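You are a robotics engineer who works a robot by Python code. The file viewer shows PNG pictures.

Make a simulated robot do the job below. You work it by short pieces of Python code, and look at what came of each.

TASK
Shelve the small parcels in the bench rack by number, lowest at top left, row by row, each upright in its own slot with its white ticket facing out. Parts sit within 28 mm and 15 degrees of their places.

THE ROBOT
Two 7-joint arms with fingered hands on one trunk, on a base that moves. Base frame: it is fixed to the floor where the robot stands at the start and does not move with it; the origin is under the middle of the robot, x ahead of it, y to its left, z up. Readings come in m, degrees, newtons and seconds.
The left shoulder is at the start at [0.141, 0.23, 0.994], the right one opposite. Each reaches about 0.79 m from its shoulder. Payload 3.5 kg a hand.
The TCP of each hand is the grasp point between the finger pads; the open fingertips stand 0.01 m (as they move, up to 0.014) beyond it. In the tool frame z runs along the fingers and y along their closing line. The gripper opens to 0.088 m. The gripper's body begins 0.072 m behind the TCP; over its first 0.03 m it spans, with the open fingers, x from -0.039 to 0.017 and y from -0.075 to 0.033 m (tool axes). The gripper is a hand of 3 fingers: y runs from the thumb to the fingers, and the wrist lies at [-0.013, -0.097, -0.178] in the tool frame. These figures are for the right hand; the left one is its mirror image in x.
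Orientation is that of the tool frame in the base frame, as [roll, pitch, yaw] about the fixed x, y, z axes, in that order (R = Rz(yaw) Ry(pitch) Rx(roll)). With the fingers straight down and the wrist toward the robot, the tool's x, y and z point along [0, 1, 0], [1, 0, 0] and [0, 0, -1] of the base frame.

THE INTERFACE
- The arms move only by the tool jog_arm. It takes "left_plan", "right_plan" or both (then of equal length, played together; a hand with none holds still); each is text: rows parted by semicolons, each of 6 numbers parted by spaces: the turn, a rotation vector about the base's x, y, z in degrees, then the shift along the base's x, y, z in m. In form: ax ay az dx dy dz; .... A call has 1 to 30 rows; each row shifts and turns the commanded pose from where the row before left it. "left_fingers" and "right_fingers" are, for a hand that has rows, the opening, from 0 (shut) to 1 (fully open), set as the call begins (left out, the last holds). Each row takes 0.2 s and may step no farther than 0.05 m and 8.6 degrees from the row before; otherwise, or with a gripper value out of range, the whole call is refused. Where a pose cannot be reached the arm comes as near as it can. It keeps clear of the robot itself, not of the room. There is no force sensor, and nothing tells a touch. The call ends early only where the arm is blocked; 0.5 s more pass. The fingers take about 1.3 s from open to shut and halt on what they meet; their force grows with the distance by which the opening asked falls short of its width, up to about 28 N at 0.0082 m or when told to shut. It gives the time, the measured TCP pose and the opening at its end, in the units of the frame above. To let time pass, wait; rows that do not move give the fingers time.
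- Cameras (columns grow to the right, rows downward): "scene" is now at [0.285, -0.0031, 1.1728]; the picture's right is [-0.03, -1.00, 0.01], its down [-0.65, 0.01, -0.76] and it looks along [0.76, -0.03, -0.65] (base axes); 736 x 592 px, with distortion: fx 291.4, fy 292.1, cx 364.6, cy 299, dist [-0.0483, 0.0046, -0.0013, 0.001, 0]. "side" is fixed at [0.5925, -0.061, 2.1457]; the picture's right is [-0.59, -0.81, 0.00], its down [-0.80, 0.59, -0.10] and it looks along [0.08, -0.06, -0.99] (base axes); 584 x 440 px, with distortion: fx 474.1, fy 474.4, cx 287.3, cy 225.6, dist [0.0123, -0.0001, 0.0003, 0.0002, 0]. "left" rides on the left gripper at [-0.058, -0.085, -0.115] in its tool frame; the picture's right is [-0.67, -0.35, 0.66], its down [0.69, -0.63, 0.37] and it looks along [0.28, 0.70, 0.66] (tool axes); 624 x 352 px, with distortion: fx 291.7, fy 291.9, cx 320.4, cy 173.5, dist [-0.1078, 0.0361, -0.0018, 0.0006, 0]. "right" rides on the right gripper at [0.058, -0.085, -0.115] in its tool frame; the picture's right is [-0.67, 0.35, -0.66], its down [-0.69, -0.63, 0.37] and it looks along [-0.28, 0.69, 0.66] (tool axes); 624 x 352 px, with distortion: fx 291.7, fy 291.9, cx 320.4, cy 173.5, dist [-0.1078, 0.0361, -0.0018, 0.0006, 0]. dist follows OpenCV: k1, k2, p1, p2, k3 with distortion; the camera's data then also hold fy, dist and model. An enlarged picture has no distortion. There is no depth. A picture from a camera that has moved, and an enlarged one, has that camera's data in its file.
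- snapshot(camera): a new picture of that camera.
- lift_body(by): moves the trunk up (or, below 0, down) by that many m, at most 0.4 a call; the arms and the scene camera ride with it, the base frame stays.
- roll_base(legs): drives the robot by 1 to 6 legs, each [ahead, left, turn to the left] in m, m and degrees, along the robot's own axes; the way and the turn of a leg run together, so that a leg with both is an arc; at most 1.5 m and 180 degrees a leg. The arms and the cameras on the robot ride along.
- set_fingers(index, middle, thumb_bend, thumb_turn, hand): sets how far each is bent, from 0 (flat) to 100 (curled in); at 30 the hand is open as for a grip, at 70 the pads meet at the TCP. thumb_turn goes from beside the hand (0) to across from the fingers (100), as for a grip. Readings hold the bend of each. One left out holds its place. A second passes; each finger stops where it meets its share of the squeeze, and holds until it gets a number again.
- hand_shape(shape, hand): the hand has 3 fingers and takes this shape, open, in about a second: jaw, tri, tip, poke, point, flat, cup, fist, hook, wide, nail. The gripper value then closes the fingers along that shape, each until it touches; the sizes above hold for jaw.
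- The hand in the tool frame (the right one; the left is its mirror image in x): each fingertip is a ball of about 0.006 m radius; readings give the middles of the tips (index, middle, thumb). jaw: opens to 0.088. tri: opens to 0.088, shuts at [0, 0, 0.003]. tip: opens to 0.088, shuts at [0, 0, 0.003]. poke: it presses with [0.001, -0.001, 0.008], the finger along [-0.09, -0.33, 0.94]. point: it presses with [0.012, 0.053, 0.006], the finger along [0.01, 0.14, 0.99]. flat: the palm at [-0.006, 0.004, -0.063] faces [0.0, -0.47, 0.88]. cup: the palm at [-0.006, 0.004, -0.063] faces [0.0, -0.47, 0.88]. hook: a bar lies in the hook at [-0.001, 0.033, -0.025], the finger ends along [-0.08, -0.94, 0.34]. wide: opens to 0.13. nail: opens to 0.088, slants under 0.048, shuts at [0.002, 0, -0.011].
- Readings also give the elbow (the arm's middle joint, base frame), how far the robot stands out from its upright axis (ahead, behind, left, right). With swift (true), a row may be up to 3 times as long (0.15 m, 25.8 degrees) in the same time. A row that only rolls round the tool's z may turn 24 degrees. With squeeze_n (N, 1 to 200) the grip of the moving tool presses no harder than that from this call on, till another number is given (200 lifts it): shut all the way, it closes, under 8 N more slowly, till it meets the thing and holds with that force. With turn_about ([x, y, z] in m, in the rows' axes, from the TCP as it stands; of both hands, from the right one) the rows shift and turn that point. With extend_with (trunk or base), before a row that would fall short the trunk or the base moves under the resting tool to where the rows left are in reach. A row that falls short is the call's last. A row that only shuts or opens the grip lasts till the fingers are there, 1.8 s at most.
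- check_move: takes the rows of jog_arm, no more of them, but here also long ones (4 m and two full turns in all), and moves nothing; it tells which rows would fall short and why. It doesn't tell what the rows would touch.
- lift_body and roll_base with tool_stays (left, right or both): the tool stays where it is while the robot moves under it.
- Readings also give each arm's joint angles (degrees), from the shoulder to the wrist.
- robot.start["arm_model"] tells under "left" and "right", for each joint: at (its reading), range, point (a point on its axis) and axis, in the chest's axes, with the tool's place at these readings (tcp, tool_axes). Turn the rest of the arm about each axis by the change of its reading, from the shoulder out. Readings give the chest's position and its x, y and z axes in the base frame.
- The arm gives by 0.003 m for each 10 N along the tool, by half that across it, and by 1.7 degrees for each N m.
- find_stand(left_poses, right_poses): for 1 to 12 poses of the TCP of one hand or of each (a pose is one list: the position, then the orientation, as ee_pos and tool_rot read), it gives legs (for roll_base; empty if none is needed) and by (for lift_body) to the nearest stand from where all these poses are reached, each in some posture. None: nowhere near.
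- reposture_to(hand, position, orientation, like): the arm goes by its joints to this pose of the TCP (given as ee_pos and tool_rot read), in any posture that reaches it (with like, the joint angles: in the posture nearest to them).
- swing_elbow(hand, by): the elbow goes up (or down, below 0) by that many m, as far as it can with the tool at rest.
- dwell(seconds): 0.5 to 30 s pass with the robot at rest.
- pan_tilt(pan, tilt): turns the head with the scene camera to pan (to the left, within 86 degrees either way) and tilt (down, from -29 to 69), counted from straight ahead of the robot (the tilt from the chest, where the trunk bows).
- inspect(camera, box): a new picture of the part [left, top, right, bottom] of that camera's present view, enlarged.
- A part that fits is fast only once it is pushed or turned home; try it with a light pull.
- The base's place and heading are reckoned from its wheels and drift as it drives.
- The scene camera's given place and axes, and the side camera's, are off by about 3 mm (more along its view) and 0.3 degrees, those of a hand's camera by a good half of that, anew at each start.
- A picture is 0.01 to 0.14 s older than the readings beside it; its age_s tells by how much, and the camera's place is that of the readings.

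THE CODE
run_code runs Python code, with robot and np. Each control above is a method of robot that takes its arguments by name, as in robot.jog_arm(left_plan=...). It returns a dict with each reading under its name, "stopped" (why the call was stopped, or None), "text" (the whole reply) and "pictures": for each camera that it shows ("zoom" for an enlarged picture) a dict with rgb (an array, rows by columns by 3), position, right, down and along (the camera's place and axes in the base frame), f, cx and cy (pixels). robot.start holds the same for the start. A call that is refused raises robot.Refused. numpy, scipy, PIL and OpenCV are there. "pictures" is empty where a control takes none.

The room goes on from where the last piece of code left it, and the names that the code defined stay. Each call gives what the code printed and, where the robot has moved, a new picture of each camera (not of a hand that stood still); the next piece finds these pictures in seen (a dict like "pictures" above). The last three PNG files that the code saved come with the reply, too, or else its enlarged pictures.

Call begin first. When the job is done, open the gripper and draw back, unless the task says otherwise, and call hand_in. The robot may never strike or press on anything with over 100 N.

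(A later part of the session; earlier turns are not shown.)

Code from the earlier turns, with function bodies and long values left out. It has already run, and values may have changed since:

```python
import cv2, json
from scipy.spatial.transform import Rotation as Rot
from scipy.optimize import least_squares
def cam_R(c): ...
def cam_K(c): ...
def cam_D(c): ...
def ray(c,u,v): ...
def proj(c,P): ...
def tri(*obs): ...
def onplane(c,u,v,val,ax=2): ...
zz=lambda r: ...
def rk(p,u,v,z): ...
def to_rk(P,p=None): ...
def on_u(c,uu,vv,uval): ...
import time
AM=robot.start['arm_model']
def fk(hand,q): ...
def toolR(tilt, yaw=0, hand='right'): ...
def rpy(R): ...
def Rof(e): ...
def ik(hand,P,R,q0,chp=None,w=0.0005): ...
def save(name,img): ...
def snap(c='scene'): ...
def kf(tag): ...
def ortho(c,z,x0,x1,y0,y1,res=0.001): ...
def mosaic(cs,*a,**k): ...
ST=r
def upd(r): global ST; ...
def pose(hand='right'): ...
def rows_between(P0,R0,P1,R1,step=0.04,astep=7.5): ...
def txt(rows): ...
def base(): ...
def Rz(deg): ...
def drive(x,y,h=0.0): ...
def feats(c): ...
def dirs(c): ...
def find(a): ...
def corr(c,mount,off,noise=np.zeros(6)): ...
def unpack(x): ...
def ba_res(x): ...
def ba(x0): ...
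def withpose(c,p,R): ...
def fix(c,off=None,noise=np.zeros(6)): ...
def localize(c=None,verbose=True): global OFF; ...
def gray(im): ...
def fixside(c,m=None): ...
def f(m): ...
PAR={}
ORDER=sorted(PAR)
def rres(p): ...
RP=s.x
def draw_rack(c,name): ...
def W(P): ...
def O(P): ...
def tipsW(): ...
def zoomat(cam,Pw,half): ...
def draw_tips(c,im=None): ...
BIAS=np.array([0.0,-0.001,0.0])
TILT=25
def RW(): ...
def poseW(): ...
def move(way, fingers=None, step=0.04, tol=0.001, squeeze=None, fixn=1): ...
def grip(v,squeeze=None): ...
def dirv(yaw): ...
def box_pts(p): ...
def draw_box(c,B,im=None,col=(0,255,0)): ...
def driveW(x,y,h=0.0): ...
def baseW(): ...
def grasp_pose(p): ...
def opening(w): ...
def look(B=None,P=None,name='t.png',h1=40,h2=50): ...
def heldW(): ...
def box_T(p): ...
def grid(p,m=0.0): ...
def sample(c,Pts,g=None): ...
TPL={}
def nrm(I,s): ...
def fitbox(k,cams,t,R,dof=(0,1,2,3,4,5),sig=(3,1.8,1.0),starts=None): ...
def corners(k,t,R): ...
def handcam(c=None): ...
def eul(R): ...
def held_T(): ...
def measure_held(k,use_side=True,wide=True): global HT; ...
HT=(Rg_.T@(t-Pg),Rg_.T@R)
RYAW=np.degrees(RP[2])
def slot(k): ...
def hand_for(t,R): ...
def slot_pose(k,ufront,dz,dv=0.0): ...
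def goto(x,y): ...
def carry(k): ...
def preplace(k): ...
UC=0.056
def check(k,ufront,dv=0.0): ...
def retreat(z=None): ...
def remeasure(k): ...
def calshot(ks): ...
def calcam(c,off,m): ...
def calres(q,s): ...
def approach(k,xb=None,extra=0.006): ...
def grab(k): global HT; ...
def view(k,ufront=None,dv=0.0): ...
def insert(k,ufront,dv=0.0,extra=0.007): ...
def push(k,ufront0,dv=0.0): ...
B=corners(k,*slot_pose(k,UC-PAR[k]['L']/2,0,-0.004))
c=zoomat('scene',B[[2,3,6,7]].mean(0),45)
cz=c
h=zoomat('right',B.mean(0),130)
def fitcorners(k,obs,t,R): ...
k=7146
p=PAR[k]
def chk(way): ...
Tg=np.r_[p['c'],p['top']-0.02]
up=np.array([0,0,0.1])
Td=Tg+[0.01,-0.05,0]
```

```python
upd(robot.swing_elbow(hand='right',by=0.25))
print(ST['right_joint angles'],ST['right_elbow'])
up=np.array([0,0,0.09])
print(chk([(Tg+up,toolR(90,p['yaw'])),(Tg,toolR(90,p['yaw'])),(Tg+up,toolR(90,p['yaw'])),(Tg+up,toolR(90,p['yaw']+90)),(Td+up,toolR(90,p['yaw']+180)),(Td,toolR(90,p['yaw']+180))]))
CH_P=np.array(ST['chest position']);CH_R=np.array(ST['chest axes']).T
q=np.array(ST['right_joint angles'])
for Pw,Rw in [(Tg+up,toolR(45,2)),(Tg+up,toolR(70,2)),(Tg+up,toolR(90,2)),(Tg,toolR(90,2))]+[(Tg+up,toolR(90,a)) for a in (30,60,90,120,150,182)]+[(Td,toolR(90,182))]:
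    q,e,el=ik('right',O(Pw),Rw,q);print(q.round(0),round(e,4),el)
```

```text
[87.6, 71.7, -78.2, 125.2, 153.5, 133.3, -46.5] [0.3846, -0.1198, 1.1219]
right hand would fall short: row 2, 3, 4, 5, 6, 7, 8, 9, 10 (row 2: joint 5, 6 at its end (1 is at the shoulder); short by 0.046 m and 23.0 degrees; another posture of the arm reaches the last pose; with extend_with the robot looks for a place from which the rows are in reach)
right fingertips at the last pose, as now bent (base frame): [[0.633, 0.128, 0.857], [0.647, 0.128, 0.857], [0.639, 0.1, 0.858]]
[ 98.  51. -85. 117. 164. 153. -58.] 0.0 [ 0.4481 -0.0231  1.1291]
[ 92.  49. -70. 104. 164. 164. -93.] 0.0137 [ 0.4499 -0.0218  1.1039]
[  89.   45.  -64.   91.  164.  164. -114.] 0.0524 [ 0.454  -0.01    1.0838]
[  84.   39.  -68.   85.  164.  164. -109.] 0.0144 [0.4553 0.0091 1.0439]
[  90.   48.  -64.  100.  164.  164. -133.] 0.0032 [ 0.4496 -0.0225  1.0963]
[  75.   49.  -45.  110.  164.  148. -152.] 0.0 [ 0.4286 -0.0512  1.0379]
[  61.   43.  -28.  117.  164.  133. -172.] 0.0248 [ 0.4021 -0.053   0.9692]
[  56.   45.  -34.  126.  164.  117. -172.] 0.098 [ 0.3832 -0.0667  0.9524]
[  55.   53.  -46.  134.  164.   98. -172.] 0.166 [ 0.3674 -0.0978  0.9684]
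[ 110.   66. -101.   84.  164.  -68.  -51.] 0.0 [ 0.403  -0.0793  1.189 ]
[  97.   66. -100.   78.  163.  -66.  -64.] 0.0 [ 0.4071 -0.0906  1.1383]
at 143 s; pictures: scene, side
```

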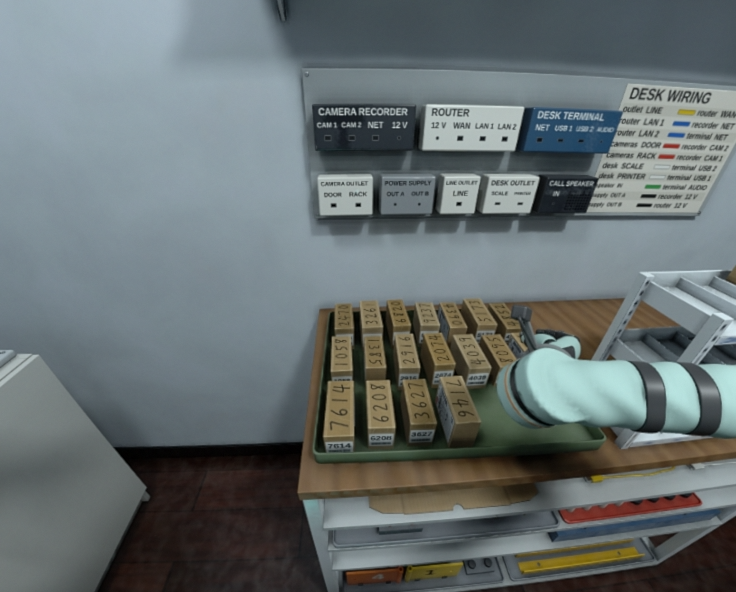

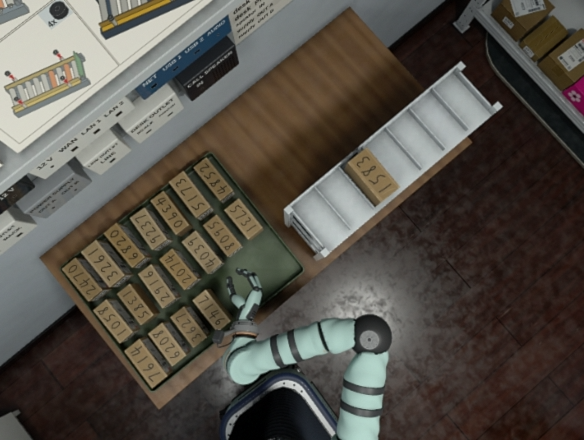

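```python
def fkj(hand,q):
    m=AM[hand]; R=np.eye(3); t=np.zeros(3); ax=[];pt=[]
    for i in range(7):
        a=np.array(m['axis'][i]);a=a/np.linalg.norm(a);p=np.array(m['point'][i]);ax.append(R@a);pt.append(R@p+t)
        th=np.radians(q[i]-m['at'][i]);K=np.array([[0,-a[2],a[1]],[a[2],0,-a[0]],[-a[1],a[0],0]]);Ri=np.eye(3)+np.sin(th)*K+(1-np.cos(th))*K@K
        t=t+R@(p-Ri@p);R=R@Ri
    P=R@np.array(m['tcp'])+t;ax=np.array(ax);pt=np.array(pt)
    return P,R@np.array(m['tool_axes']).T,np.r_[np.cross(ax,P-pt).T,0.2*ax.T],pt
RG=np.array(AM['right']['range']);MID=RG.mean(1);HALF=(RG[:,1]-RG[:,0])/2
def ik2(hand,Pc,Rc,q,it=25):
    q=q.copy()
    for n in range(it):
        P,R,J,pt=fkj(hand,q);e=np.r_[Pc-P,0.2*cv2.Rodrigues(Rc@R.T)[0].ravel()]
        Jp=J.T@np.linalg.inv(J@J.T+1e-4*np.eye(6));z=(q-MID)/HALF
        dq=Jp@e+(np.eye(7)-Jp@J)@(-0.15*z**5)*(n<it-4);dq*=min(1,0.4/np.abs(dq).max());q=q+np.degrees(dq)
    return q,np.linalg.norm(e),pt[3]
def chest(h): 
    p,a={0:([0.083,0,0.978],21.8),1:([0.035,0,1.093],12.1),2:([-0.002,0,1.199],5.2)}[h];return np.array(p),Rot.from_euler('y',a,degrees=True).as_matrix()
out=[];t0=time.time()
for hand in ('right',):
  for h in (0,1,2):
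    cp,cr=chest(h)
    for rx in (0.45,0.55):
      for ry in (-0.1,-0.25,-0.4):
        for sg in (1,-1):
          for seed in ([90,50,-80,100,140,-100,80],[90,50,-80,100,-120,100,-100],[90,50,-80,100,160,100,-100],[90,50,-80,100,-120,-100,100],[90,50,-80,100,0,100,0],[90,50,-80,100,0,-100,0]):
            Pc=cr.T@(np.array([rx,ry,0.93])-cp)
            qm,e,el=ik2(hand,Pc,cr.T@toolR(90,90*sg,hand),np.array(seed,float),30)
            if e>0.003: continue
            qm[4:]=(qm[4:]+180)%360-180
            qs={90:qm};ok=True
            for seq in ((60,30,0),(120,150,180)):
                q=qm
                for a in seq:
                    q,e,el=ik2(hand,Pc,cr.T@toolR(90,a*sg,hand),q,12);qs[a]=q;ok&=e<0.004
            Q=np.array([qs[a] for a in sorted(qs)]);mg=(HALF-np.abs(Q-MID)).min()
            if ok: out.append((round(mg),hand,h,rx,ry,sg,Q))
out.sort(key=lambda o:-o[0]);print(time.time()-t0)
for o in out[:14]: print(o[:6],o[6][0].round(0),o[6][3].round(0),o[6][-1].round(0))
```

```text
10.612694025039673
(33, 'right', 2, 0.45, -0.1, -1) [ 108.   24. -114.   89. -113.  106.  -46.] [ 88.  32. -90.  66. -97. 120.   8.] [ 66.  55. -66.  99. -96.  64. 121.]
(31, 'right', 1, 0.45, -0.1, -1) [ 129.   35. -111.  102. -108.  116.  -48.] [104.  44. -85.  84. -92. 125.  17.] [ 85.  67. -66. 113. -87.  66. 131.]
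(31, 'right', 1, 0.45, -0.1, -1) [ 130.   35. -112.  102. -107.  114.  -48.] [112.  44. -98.  84. -80. 116.  16.] [100.  70. -86. 113. -75.  54. 128.]
(31, 'right', 2, 0.45, -0.1, -1) [ 109.   24. -116.   89. -111.  105.  -45.] [  94.   31. -101.   66.  -84.  112.    8.] [ 78.  58. -83. 100. -81.  51. 121.]
(29, 'right', 2, 0.45, -0.25, -1) [ 105.   49. -118.  104. -125.  103.  -49.] [  86.   51.  -95.   74. -100.  121.   -6.] [ 61.  73. -67.  96. -78.  67.  93.]
(28, 'right', 2, 0.45, -0.25, -1) [ 105.   49. -119.  104. -124.  102.  -49.] [  89.   51. -101.   74.  -94.  117.   -5.] [ 66.  74. -75.  96. -73.  64.  92.]
(27, 'right', 1, 0.45, -0.25, -1) [ 127.   61. -116.  117. -122.  115.  -56.] [105.  65. -95.  91. -96. 129.  -2.] [ 84.  89. -73. 109. -69.  70.  98.]
(27, 'right', 1, 0.45, -0.25, -1) [ 127.   61. -117.  117. -122.  115.  -56.] [ 108.   65. -100.   91.  -92.  125.   -2.] [ 88.  90. -79. 109. -67.  69.  97.]
(27, 'right', 2, 0.45, -0.4, -1) [  98.   71. -118.  105. -137.   98.  -63.] [  85.   62. -103.   65. -105.  124.  -30.] [ 61.  82. -73.  77. -67.  82.  60.]
(27, 'right', 2, 0.45, -0.4, -1) [  98.   71. -118.  105. -137.   98.  -63.] [  85.   63. -102.   65. -105.  125.  -30.] [ 60.  81. -73.  77. -67.  82.  60.]
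(27, 'right', 2, 0.55, -0.4, 1) [  48.   10.   19.   75.   12. -137.  118.] [ 29.  40.   4.  91.  65. -95.  34.] [  60.   43.   -7.   31.  119. -129.  -56.]
(25, 'right', 1, 0.45, -0.4, -1) [ 122.   86. -119.  118. -139.  115.  -77.] [ 109.   78. -109.   83. -107.  136.  -31.] [ 84.  99. -83.  91. -63.  88.  64.]
(25, 'right', 1, 0.45, -0.4, -1) [ 122.   86. -119.  118. -139.  115.  -77.] [ 108.   78. -108.   83. -107.  136.  -31.] [ 84.  99. -82.  91. -64.  88.  64.]
(23, 'right', 1, 0.55, -0.25, -1) [ 123.   51. -118.   91. -119.  111.  -71.] [ 111.   45. -112.   52.  -97.  141.  -33.] [ 91.  73. -79.  81. -70.  81.  86.]
at 143 s; pictures: none, as the robot has not moved
```

```python
out=[]
for hand in ('left',):
  for h in (1,2):
    cp,cr=chest(h)
    for rx in (0.45,0.55,0.62):
      for ry in (0.1,0.25,0.4):
        for sg in (1,-1):
          for seed in ([90,50,-80,100,140,-100,80],[90,50,-80,100,-120,100,-100],[40,30,0,90,60,-100,30],[90,50,-80,100,0,100,0],[40,30,0,90,160,100,-100]):
            Pc=cr.T@(np.array([rx,ry,0.93])-cp)
            qm,e,el=ik2(hand,Pc,cr.T@toolR(90,90*sg,hand),np.array(seed,float),30)
            if e>0.003: continue
            qm[4:]=(qm[4:]+180)%360-180
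            qs={90:qm};ok=True
            for seq in ((60,30,0),(120,150,180)):
                q=qm
                for a in seq:
                    q,e,el=ik2(hand,Pc,cr.T@toolR(90,a*sg,hand),q,12);qs[a]=q;ok&=e<0.004
            Q=np.array([qs[a] for a in sorted(qs)]);mg=(HALF-np.abs(Q-MID)).min()
            if ok: out.append((round(mg),hand,h,rx,ry,sg,Q))
out.sort(key=lambda o:-o[0]);seen_=set()
for o in out:
    key=o[2:6]+(np.sign(o[6][3][5]),)
    if o[0]>8 and key not in seen_: seen_.add(key);print(o[:6],o[6][0].round(0),o[6][3].round(0),o[6][-1].round(0))
print(ST['left_joint angles'])
```

```text
(33, 'left', 2, 0.45, 0.1, 1) [ 108.   24. -114.   89. -113.  106.  -46.] [ 88.  32. -90.  66. -97. 120.   8.] [ 66.  55. -66.  99. -96.  64. 121.]
(31, 'left', 1, 0.45, 0.1, 1) [ 129.   35. -111.  102. -108.  116.  -48.] [104.  44. -85.  84. -92. 125.  17.] [ 85.  68. -66. 113. -87.  66. 131.]
(29, 'left', 2, 0.45, 0.25, 1) [ 105.   49. -118.  104. -125.  103.  -49.] [  86.   51.  -95.   74. -100.  121.   -6.] [ 61.  73. -67.  96. -78.  67.  93.]
(28, 'left', 2, 0.55, 0.4, -1) [  48.   10.   19.   75.   11. -136.  118.] [ 29.  39.   5.  91.  65. -95.  33.] [  60.   43.   -6.   31.  119. -130.  -56.]
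(27, 'left', 1, 0.45, 0.25, 1) [ 126.   61. -116.  117. -122.  115.  -56.] [105.  65. -95.  91. -96. 129.  -2.] [ 84.  89. -73. 109. -69.  70.  98.]
(27, 'left', 2, 0.45, 0.4, 1) [  98.   71. -118.  105. -137.   98.  -63.] [  85.   62. -103.   65. -105.  124.  -30.] [ 61.  82. -73.  77. -67.  82.  60.]
(25, 'left', 1, 0.45, 0.4, 1) [ 122.   86. -119.  118. -139.  115.  -77.] [ 109.   78. -109.   83. -107.  135.  -31.] [ 84.  99. -83.  91. -63.  88.  64.]
(23, 'left', 1, 0.55, 0.25, 1) [ 123.   51. -118.   91. -119.  111.  -71.] [ 111.   45. -112.   52.  -97.  141.  -33.] [ 91.  73. -79.  81. -70.  81.  86.]
(20, 'left', 1, 0.55, 0.1, 1) [ 126.   27. -116.   75. -110.  116.  -69.] [ 111.   25. -107.   39.  -94.  143.  -23.] [ 94.  57. -76.  85. -77.  70. 110.]
(13, 'left', 2, 0.55, 0.25, -1) [  53.  -10.   21.   74.   -3. -141.  127.] [  34.   28.   -9.  101.   55. -106.   55.] [  52.   38.  -18.   62.  120. -115.  -36.]
(12, 'left', 2, 0.45, 0.4, -1) [  33.    4.   20.  104.   18. -152.  117.] [  11.   44.   11.  113.   72. -100.   42.] [  32.   59.   -9.   76.  137. -120.  -42.]
(10, 'left', 1, 0.55, 0.4, 1) [ 119.   71. -119.   92. -129.  106.  -84.] [ 107.   51. -124.   37. -107.  149.  -64.] [ 88.  78. -82.  60. -71. 102.  55.]
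[90.9, 133.8, -34.9, 133.6, 148.8, -93.2, 65.2]
at 143 s; pictures: none, as the robot has not moved
```

```python
sdn=fixside(seen['side']);print(baseW(),[onplane(sdn,*uv,z_)[:2] for uv in [(258,380),(290,369)] for z_ in (0.15,0.3)])
QTOP=[123,51,-118,91,-119,111,-71];QLEV=[43.5,30.5,-14.1,123.3,107.2,133.8,-107.5]
def to_top():
    b=baseW();goto(-0.25,b[1]);b=baseW()
    r=upd(robot.reposture_to(hand='right',position=list(O([b[0]+0.52,b[1]-0.22,1.0])),orientation=rpy(RW().T@toolR(90,2)),like=QTOP))
    print(ST['right_joint angles'],ST['right_elbow'],ST['right_ee_pos'])
to_top()
```

```text
[0.0824 0.3263 0.    ] [array([0.3192, 0.2863]), array([0.3397, 0.2602]), array([0.2767, 0.1554]), array([0.3004, 0.1391])]
loc: inl 306/379 off 2.8 3.1 mm -0.91 deg [-0.   -0.07  0.15]
[135.0, 52.7, -118.3, 97.9, -115.9, 118.3, -74.5] [0.0725, -0.0006, 1.2812] [0.2688, 0.11, 0.9991]
at 151 s; pictures: scene, right, left, side
```

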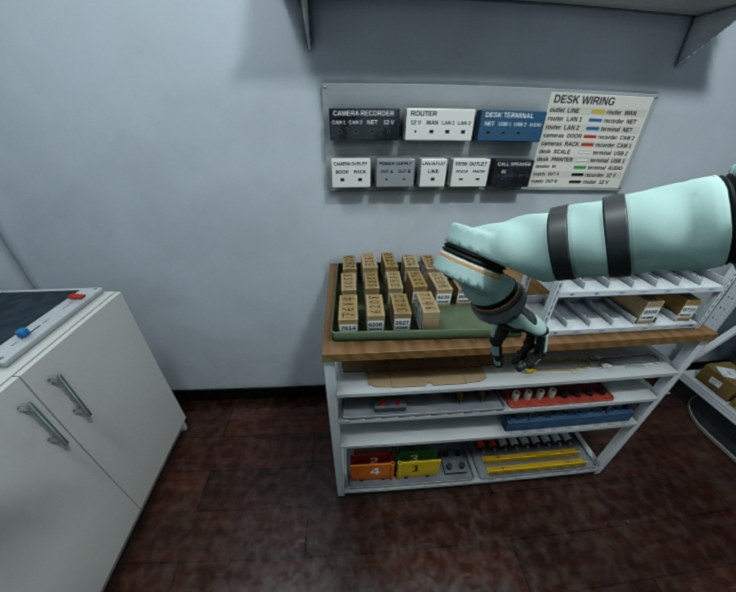

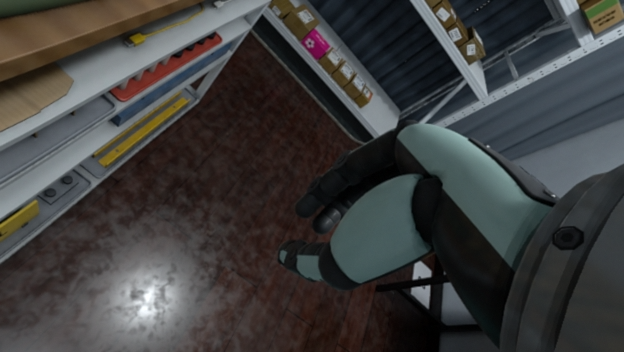

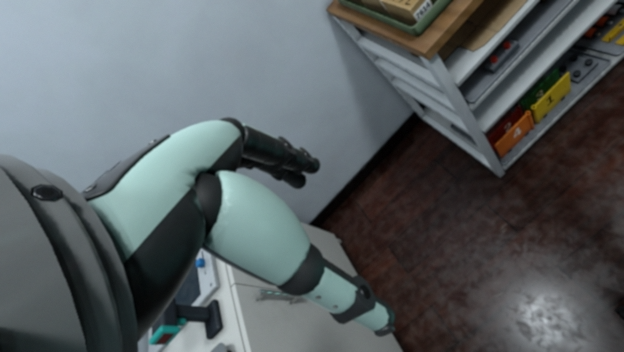

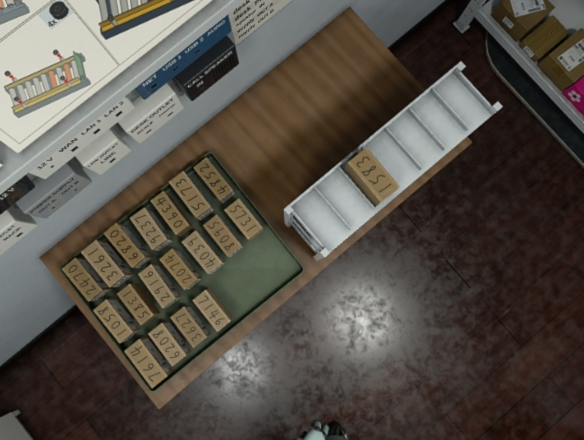

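```python
goto(0.14,0.33)
def top_pose(k):
    p=PAR[k];return np.r_[p['c'],p['top']-0.02],toolR(90,p['yaw'])
Tg,Rt=top_pose(k);Td=np.array([0.645,0.135,Tg[2]])
def turn_way(Tg,Td,y0,y1=-177.5):
    M=Td+up+[-0.015,0,0]
    return [(M,toolR(90,y0))]+[(M,toolR(90,y0+(y1-y0)*f)) for f in (0.25,0.5,0.75)]+[(Td+up,toolR(90,y1))]
print(chk([(Tg+up,Rt),(Tg,Rt),(Tg+up,Rt)]+turn_way(Tg,Td,p['yaw'])+[(Td,toolR(90,-177.5))]))
print(move([(Tg+up,Rt),(Tg+[0,0,0.04],Rt,0.02)],fingers=opening(p['W']+0.009)))
print(ST['right_joint angles'],ST['right_elbow'])
t,R=box_T(p);c=handcam();tt,RR,sc=fitbox(k,[c],t,R,dof=(0,1,5));print((tt-t)*1e3,sc)
look(box_pts(p))
```

```text
loc: inl 175/242 off -1.3 2.7 mm -0.95 deg [-0.02  0.03  0.46]
every row is in reach
right fingertips at the last pose, as now bent (base frame): [[0.637, 0.158, 0.857], [0.651, 0.158, 0.857], [0.644, 0.13, 0.858]]
(array([-0.1319,  0.3067, -0.0806]), np.float64(0.26))
[122.7, 43.8, -113.6, 101.9, -117.7, 112.3, -55.5] [0.508, 0.0347, 1.2237]
[-0.324   0.2027  0.    ] [0.45]
at 157 s; pictures: scene, right, left, side, t.png
```

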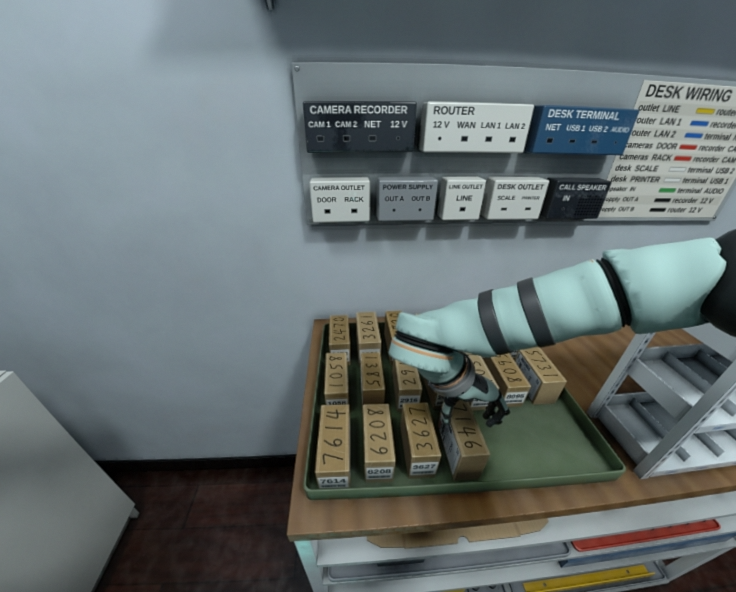

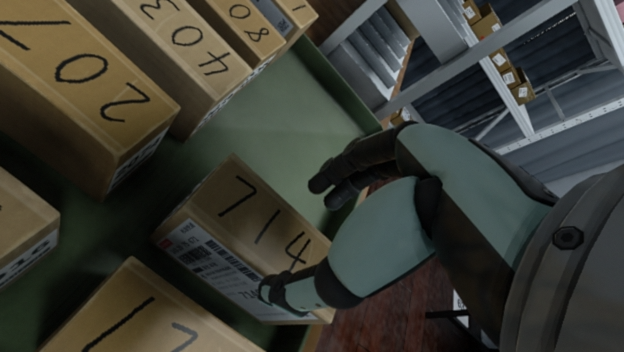

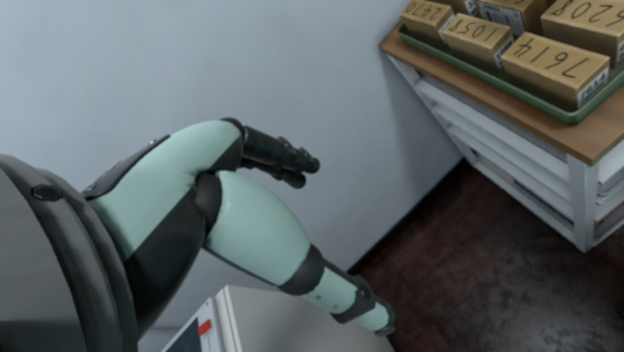

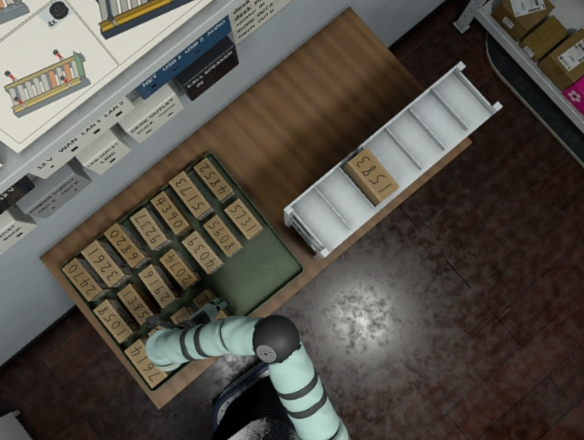

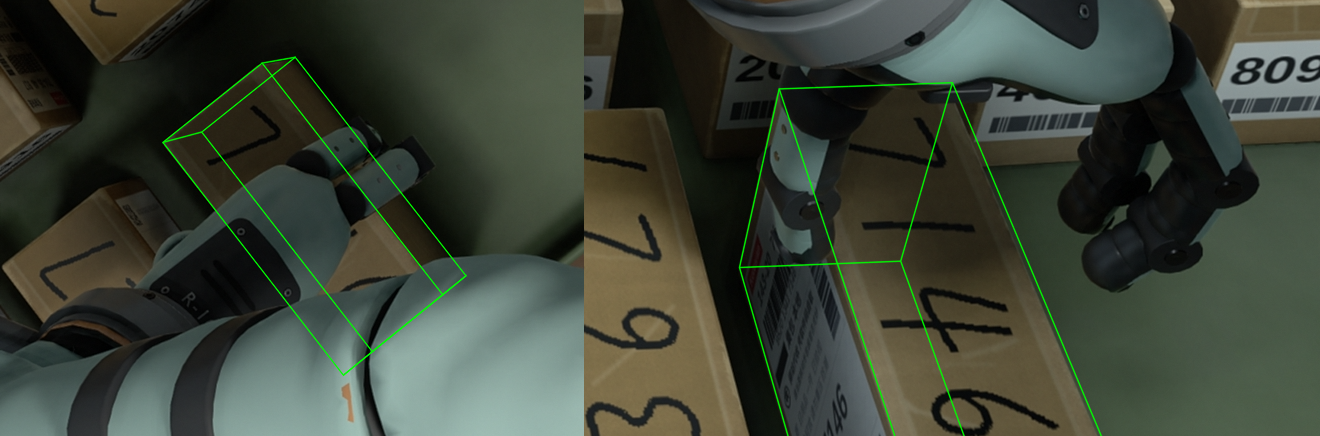

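```python
def top_grab_turn(k,Td):
    global HT
    p=PAR[k];Tg,Rt=top_pose(k);t,R=box_T(p)
    print(move((Tg,Rt),step=0.012,fixn=0));w=grip(0,squeeze=22);print('width',w)
    assert abs(w-p['W']+0.008)<0.008
    P,Rh=poseW();HT=(Rh.T@(t-P),Rh.T@R)
    move((Tg+up,Rt),step=0.015,fixn=0)
    print(move([w_+(0.025,) for w_ in turn_way(Tg,Td,p['yaw'])],fixn=0),ST['right_width'])
    print(ST['right_joint angles'],ST['right_elbow'])
top_grab_turn(k,Td)
B=corners(k,*held_T());look(B,P=B.mean(0),h1=60,h2=80);save('u.png',draw_box(handcam(),B))
```

```text
(array([ 0.4681,  0.1067, -0.2806]), np.float64(0.23))
width 0.0392
(array([ 1.7245, -0.0526, -1.1806]), np.float64(0.48)) 0.0349
[96.7, 75.3, -80.6, 98.0, -69.1, 73.0, 100.8] [0.4383, -0.1278, 1.1522]
at 166 s; pictures: scene, right, side, t.png, u.png
```

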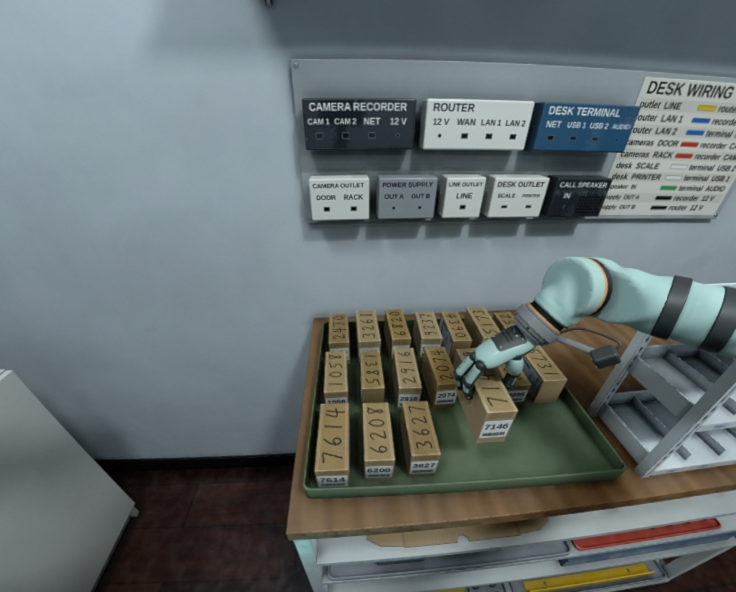

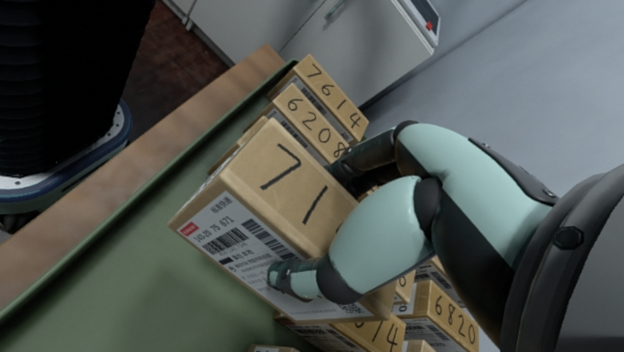

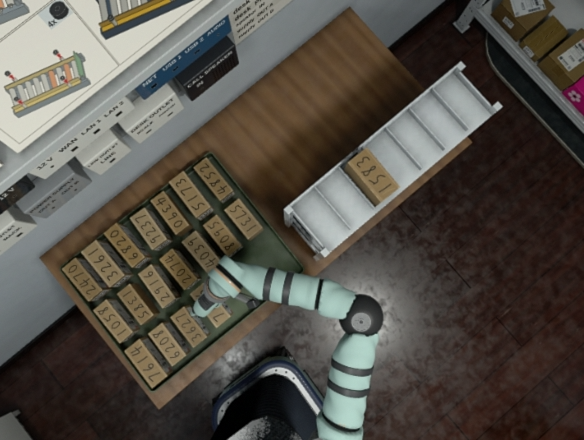

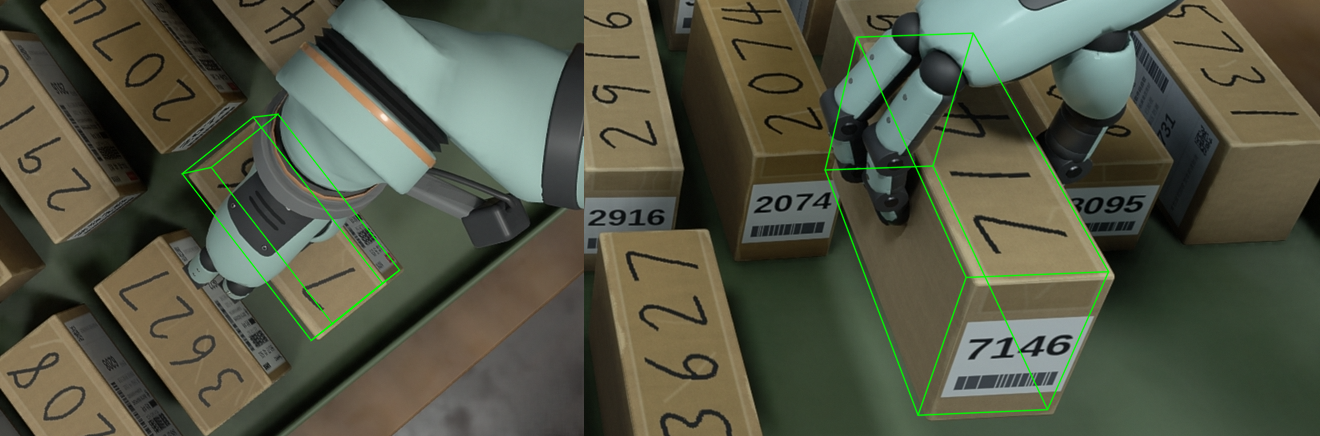

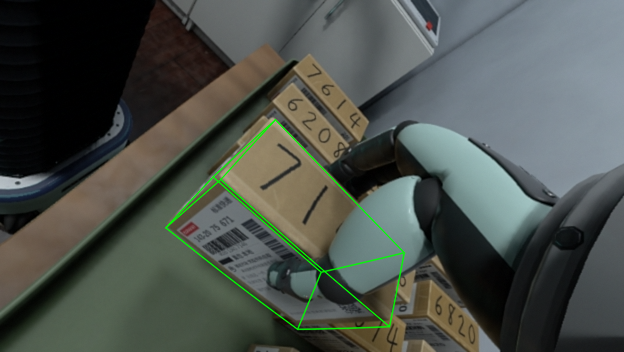

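```python
def top_set(k,Td):
    p=PAR[k];Rd=toolR(90,-177.5)
    print(move([(Td+[0,0,0.012],Rd,0.018)],fixn=1,tol=0.002),move((Td+[0,0,0.001],Rd),step=0.005,fixn=0),ST['right_elbow'])
    t,R=held_T();grip(opening(p['W']+0.012))
    move((Td+[0,0,0.11],Rd),step=0.02,fixn=0)
    # from now on the ticket end is the front
    TPL[k]=TPL[k][::-1,::-1].copy();p['c']=t[:2];p['yaw']=(float(Rot.from_matrix(R).as_euler('xyz',degrees=True)[2])+360)%360-180
    M=Td+[-0.015,0,0.12]
    move([(M,toolR(90,a)) for a in (-135,-90,-45,2)],fixn=0)
def to_level():
    b=baseW();goto(-0.25,b[1]);b=baseW()
    upd(robot.reposture_to(hand='right',position=list(O([b[0]+0.58,b[1]-0.28,1.0])),orientation=rpy(RW().T@toolR(TILT,2)),like=QLEV))
    print(ST['right_joint angles'],ST['right_elbow'],ST['right_ee_pos'])
top_set(k,Td);to_level();remeasure(k)
```

```text
(array([-0.3755, -1.1526, -1.5806]), np.float64(0.32)) (array([-0.4755,  1.2474,  1.1194]), np.float64(0.47)) [0.4429, -0.1271, 1.1161]
loc: inl 315/384 off 4.9 4.8 mm -1.01 deg [-0.01  0.04  0.22]
[92.4, 71.6, -84.0, 125.9, 156.1, 132.7, -42.8] [0.046, -0.1284, 1.1365] [0.3218, 0.0421, 1.0002]
tray 7146 [-0.4 -2.   0. ] -0.3 [0.99]
at 186 s; pictures: scene, right, left, side, 272_zoom.png
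```

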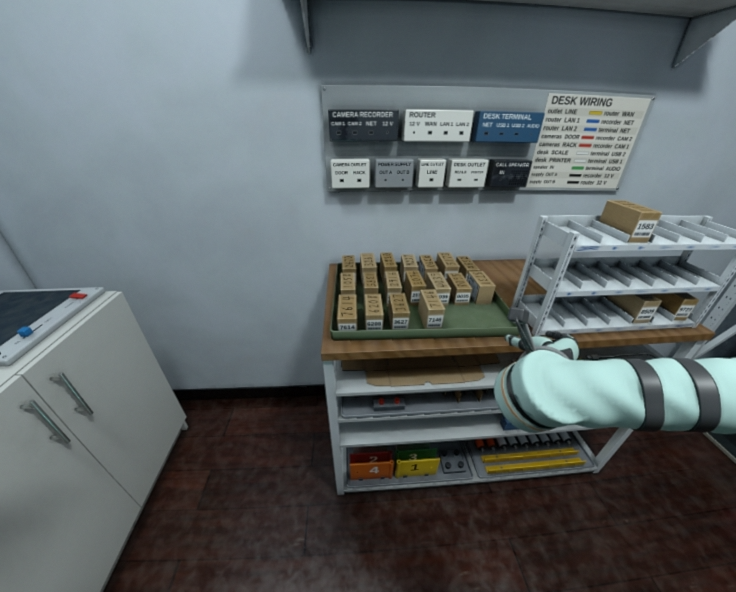

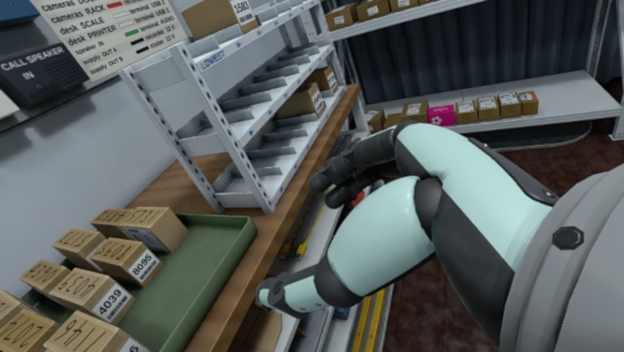

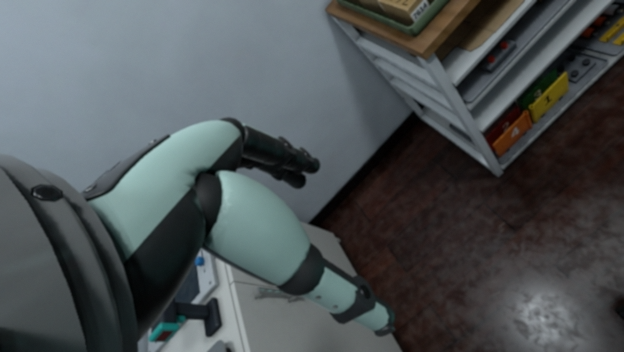

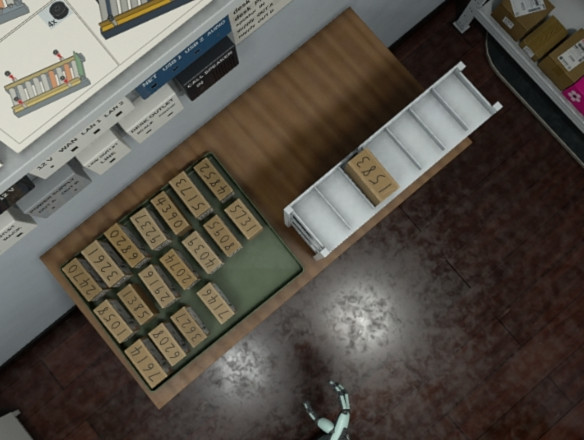

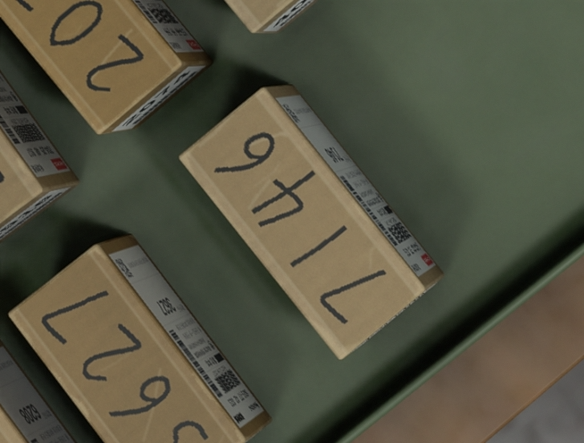

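```python
upd(robot.swing_elbow(hand='right',by=-0.25));print(ST['right_joint angles'],ST['right_elbow'])
PLACED={1583,8509,9723}
def push(k,ufront0,dv=0.0,dy=-1.0):
    row,i=slot(k);p=PAR[k];grip(0.2)
    tp=np.array([[0.0047,0.0145,0.003],[0.0004,-0.0147,0.003]]);R=toolR(20,RYAW+dy);mid=(tp@R.T).mean(0)
    def at(u): return rk(RP,u-0.007,(i+0.5)*RP[3]+dv,RP[5+row]+0.036)-mid,R
    move(at(ufront0-0.014),step=0.02,fixn=1,tol=0.002)
    e=move(at(UC-p['L']/2),step=0.007,fixn=0);print('push',e[0].round(1))
    move(at(-0.05),step=0.02,fixn=0)
def plan(k):
    row,i=slot(k);n=ORDER.index(k)
    if i==0: return -0.043,0.002
    if i==6: return -0.043,-0.002
    if ORDER[n+1] in PLACED or ORDER[n-1] in PLACED: return -0.039,0.0
    return None,0.0
def put(k):
    cams,sc=preplace(k);assert sc>0.75
    r_=eul(held_T()[1]);assert abs(r_[0])<6 and abs(r_[1])<6 and abs(r_[2]-RYAW)<6
    uf,dv=plan(k)
    insert(k,UC-PAR[k]['L']/2 if uf is None else uf,dv)
    if uf is not None:
        B=corners(k,*slot_pose(k,uf,0,dv));mid=draw_box(handcam(),B);push(k,uf,dv)
    PLACED.add(k);view(k,None,dv)
def shelve(k,**kw):
    retreat();approach(k,**kw);grab(k);carry(k);put(k)
    print(ST['right_joint angles'],ST['right_elbow'],ST['chest position'][2])
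shelve(7146)
```

```text
[45.6, 36.0, -18.2, 124.3, 107.0, 140.6, -107.1] [0.0209, -0.0591, 0.8929]
tray 7146 [-0. -0.  0.] 0.0 [0.99]
loc: inl 274/357 off 3.4 5.2 mm -1.07 deg [-0.04  0.07 -0.65]
pre (array([-1.1999, -0.7926,  1.3822]), np.float64(0.43))
hand cam sees [1.4 0.7 0. ] [0.92]
at (array([ 0.9979, -1.33  , -0.8   ]), np.float64(0.37)) width 0.0384 W 0.0452
held 7146 d [ 2.7 -1.3 -1.4] rpy [2.3 3.3 2.2] [0.62, 0.92]
Traceback (most recent call last):
  File "code40", line 28, in <module>
    shelve(7146)
    ~~~~~~^^^^^^
  File "code40", line 26, in shelve
    retreat();approach(k,**kw);grab(k);carry(k);put(k)
                               ~~~~^^^
  File "code26", line 19, in grab
    cams,sc=measure_held(k);assert sc>0.7
                                   ^^^^^^
AssertionError
at 198 s; pictures: scene, right, left, side, 277_zoom.png, 289_zoom.png
```

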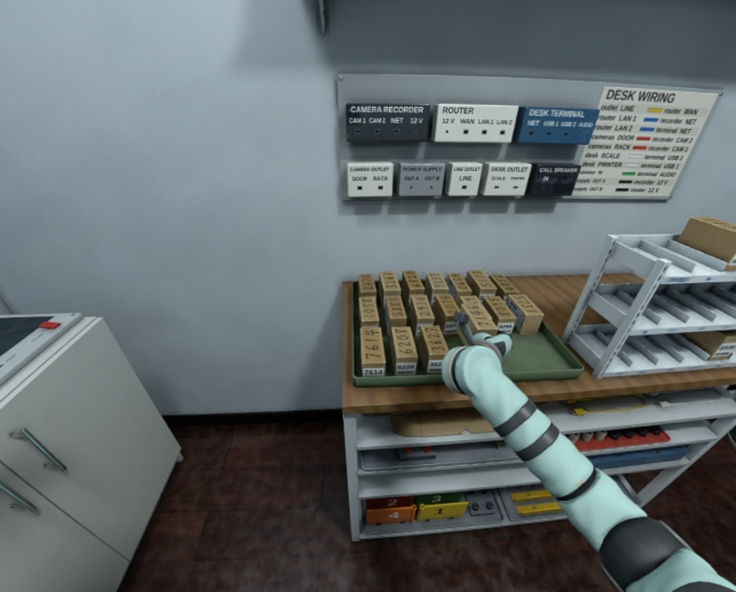

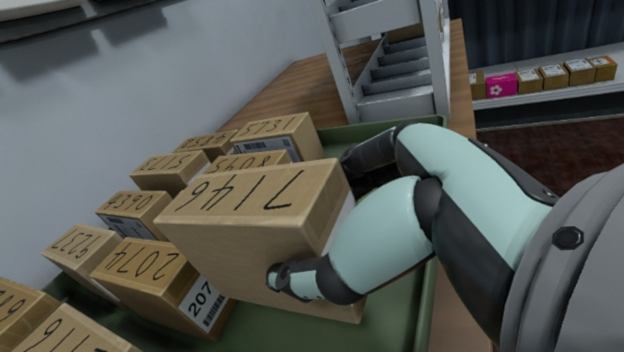

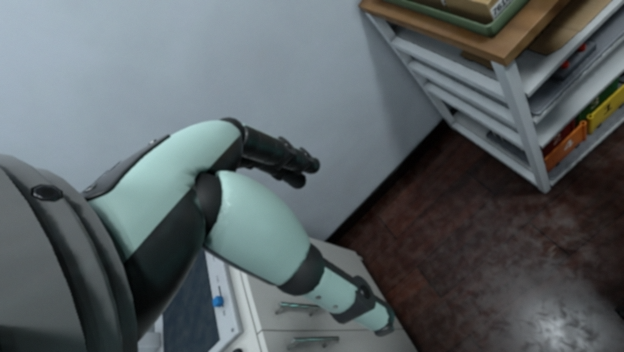

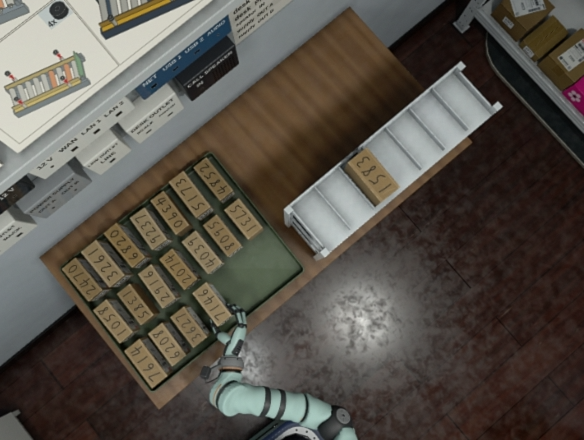

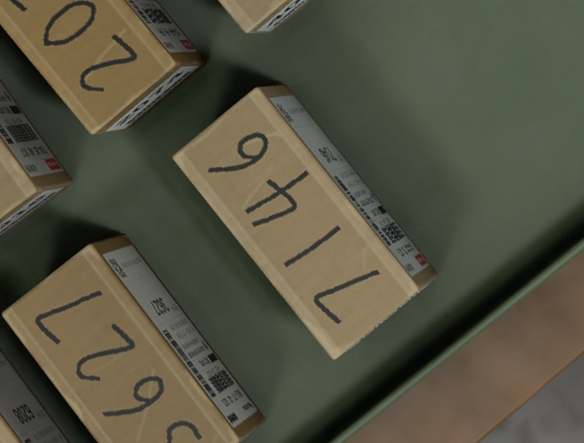

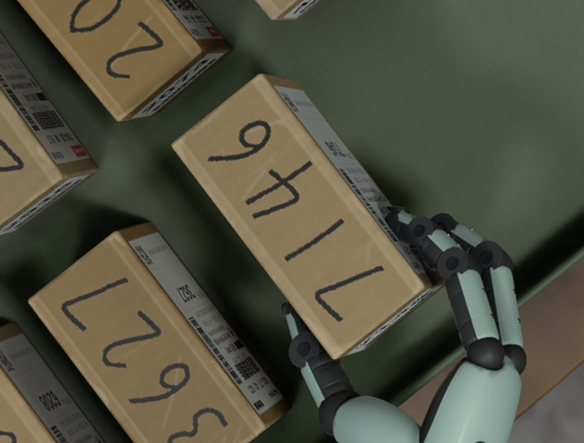

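```python
def measure_held(k,use_side=True,wide=True):
    global HT
    t,R=held_T();P,Rh=poseW();cams=[handcam()];best=None
    for a in ((0,3,6,9,13,18,-3) if wide else (0,2)):
        Q=Rot.from_rotvec(R[:,1]*np.radians(a)).as_matrix();t1,R1=P+Q@(t-P),Q@R
        sc=(nrm(sample(cams[0],grid(PAR[k])@R1.T+t1),3)*nrm(TPL[k],3)).sum()
        if best is None or sc>best[0]:best=(sc,t1,R1)
    tt,RR,sc=fitbox(k,cams,best[1],best[2]);dd=np.zeros(3)
    if use_side:
        cams.append(zoomat('side',t,45));t2,R2,s2=fitbox(k,cams[1:],tt,RR,dof=(0,1,5));sc+=s2;dd=t2-tt
        if s2[0]>0.8 and np.linalg.norm(dd)<0.006: tt=tt+0.6*dd;RR=R2
    print('held',k,'d',((tt-t)*1e3).round(1),'rpy',eul(RR),sc,'side-hand',(dd[:2]*1e3).round(1))
    HT=(Rh.T@(tt-P),Rh.T@RR);return cams,min(sc)
k=7146;localize();cams,sc=measure_held(k);assert sc>0.8
carry(k);put(k)
```

```text
loc: inl 265/347 off 1.6 4.7 mm -1.08 deg [-0.   -0.02 -0.27]
held 7146 d [ 1.9  0.6 -1. ] rpy [0.6 3.5 2. ] [0.95, 0.99] side-hand [-1.1 -0.5]
loc: inl 370/458 off 1.3 6.9 mm -1.15 deg [ 0.03 -0.01 -0.01]
(array([-0.2183, -2.3949, -1.6776]), np.float64(0.35))
held 7146 d [ 0.5  1.5 -0.9] rpy [-0.3  2.   3.9] [0.93, 0.99] side-hand [-0.3  0.8]
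in [0.4 0.9 0.8] down [-0.6 -0.6 -1. ] open 0.0537
at 210 s; pictures: scene, right, left, side, t.png
```

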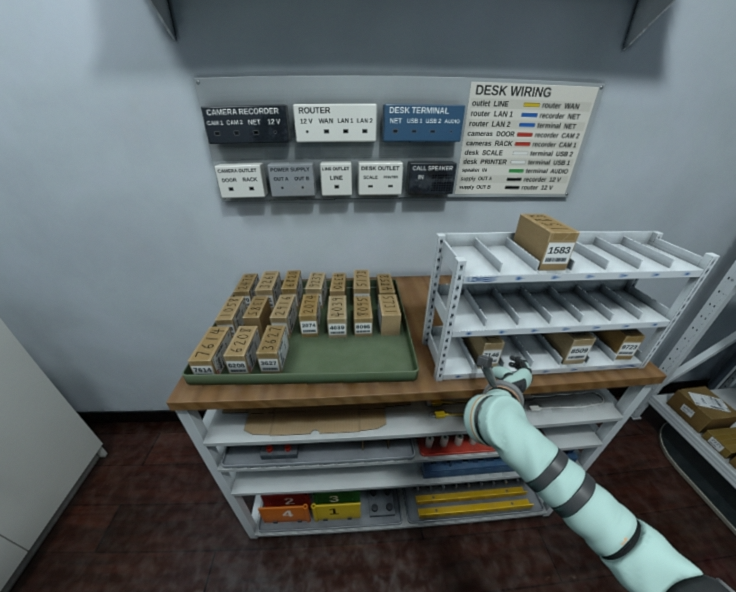

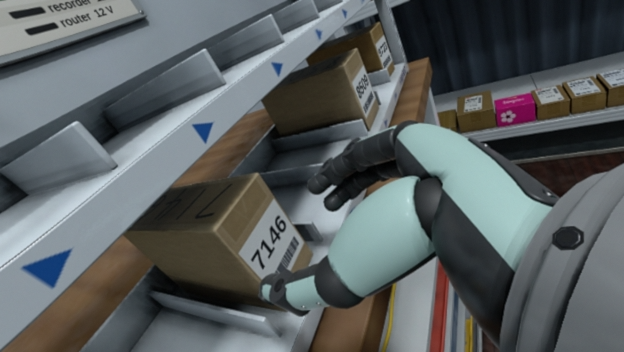

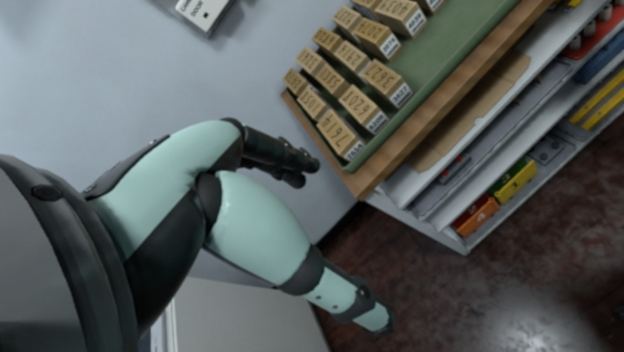

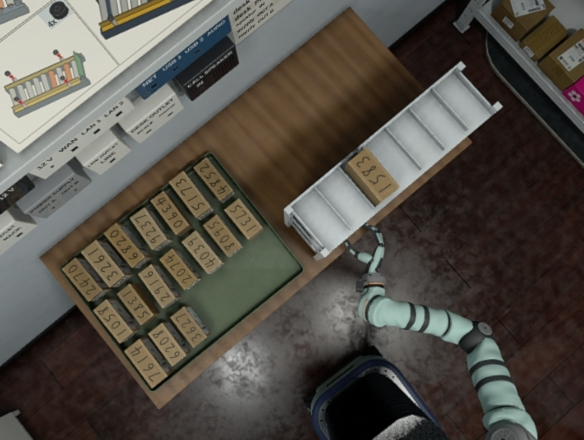

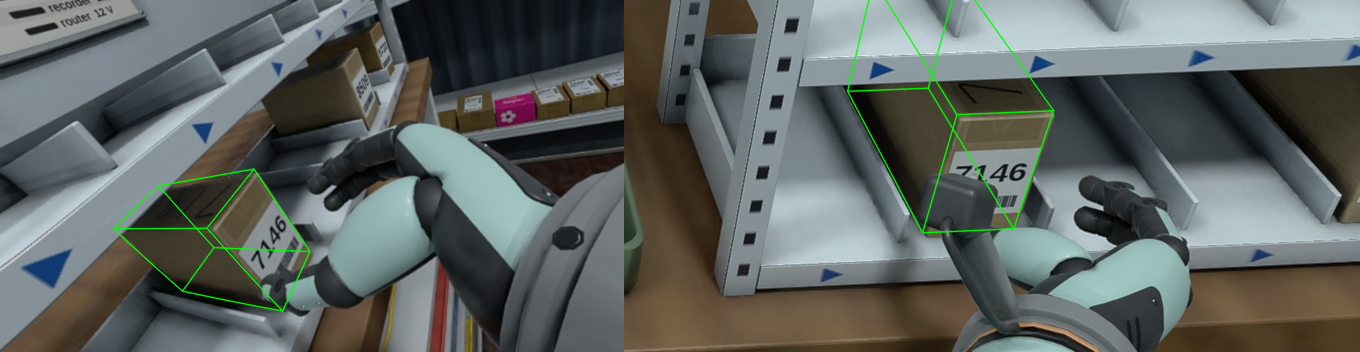

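```python
def plan(k):
    row,i=slot(k);n=ORDER.index(k)
    if i==0: return -0.040,0.004
    if i==6: return -0.042,-0.003
    if ORDER[n+1] in PLACED or ORDER[n-1] in PLACED: return -0.039,0.0
    return None,0.0
shelve(3627)
```

```text
tray 3627 [-0.2 -0.1  0. ] 0.0 [1.0]
loc: inl 268/357 off 1.7 1.3 mm -1.37 deg [-0.06  0.01  0.01]
pre (array([ 0.6391, -0.1295, -1.3178]), np.float64(0.27))
hand cam sees [-0.5  1.6  0. ] [0.95]
at (array([-1.0121, -0.4329,  1.7   ]), np.float64(0.34)) width 0.0394 W 0.0458
held 3627 d [ 1.4 -1.7 -1.6] rpy [0.3 2.8 2.2] [0.96, 1.0] side-hand [-0.2 -2.1]
loc: inl 354/444 off 1.6 4.7 mm -1.49 deg [-0.   -0.02 -0.23]
(array([-0.2716, -1.7208,  0.2432]), np.float64(0.32))
held 3627 d [ 0.7  1.9 -1.1] rpy [-0.4  1.8  4.1] [0.94, 1.0] side-hand [-0.5  1.4]
in [ 0.7 -0.1 -1.1] down [-0.8 -0.3 -0. ] open 0.054
push [ 1.3 -0.7  1.1]
[41.4, 26.3, -13.3, 116.3, 113.8, 113.5, -91.7] [0.1762, -0.2638, 0.8595] 1.089
at 237 s; pictures: scene, right, left, side, t.png
```

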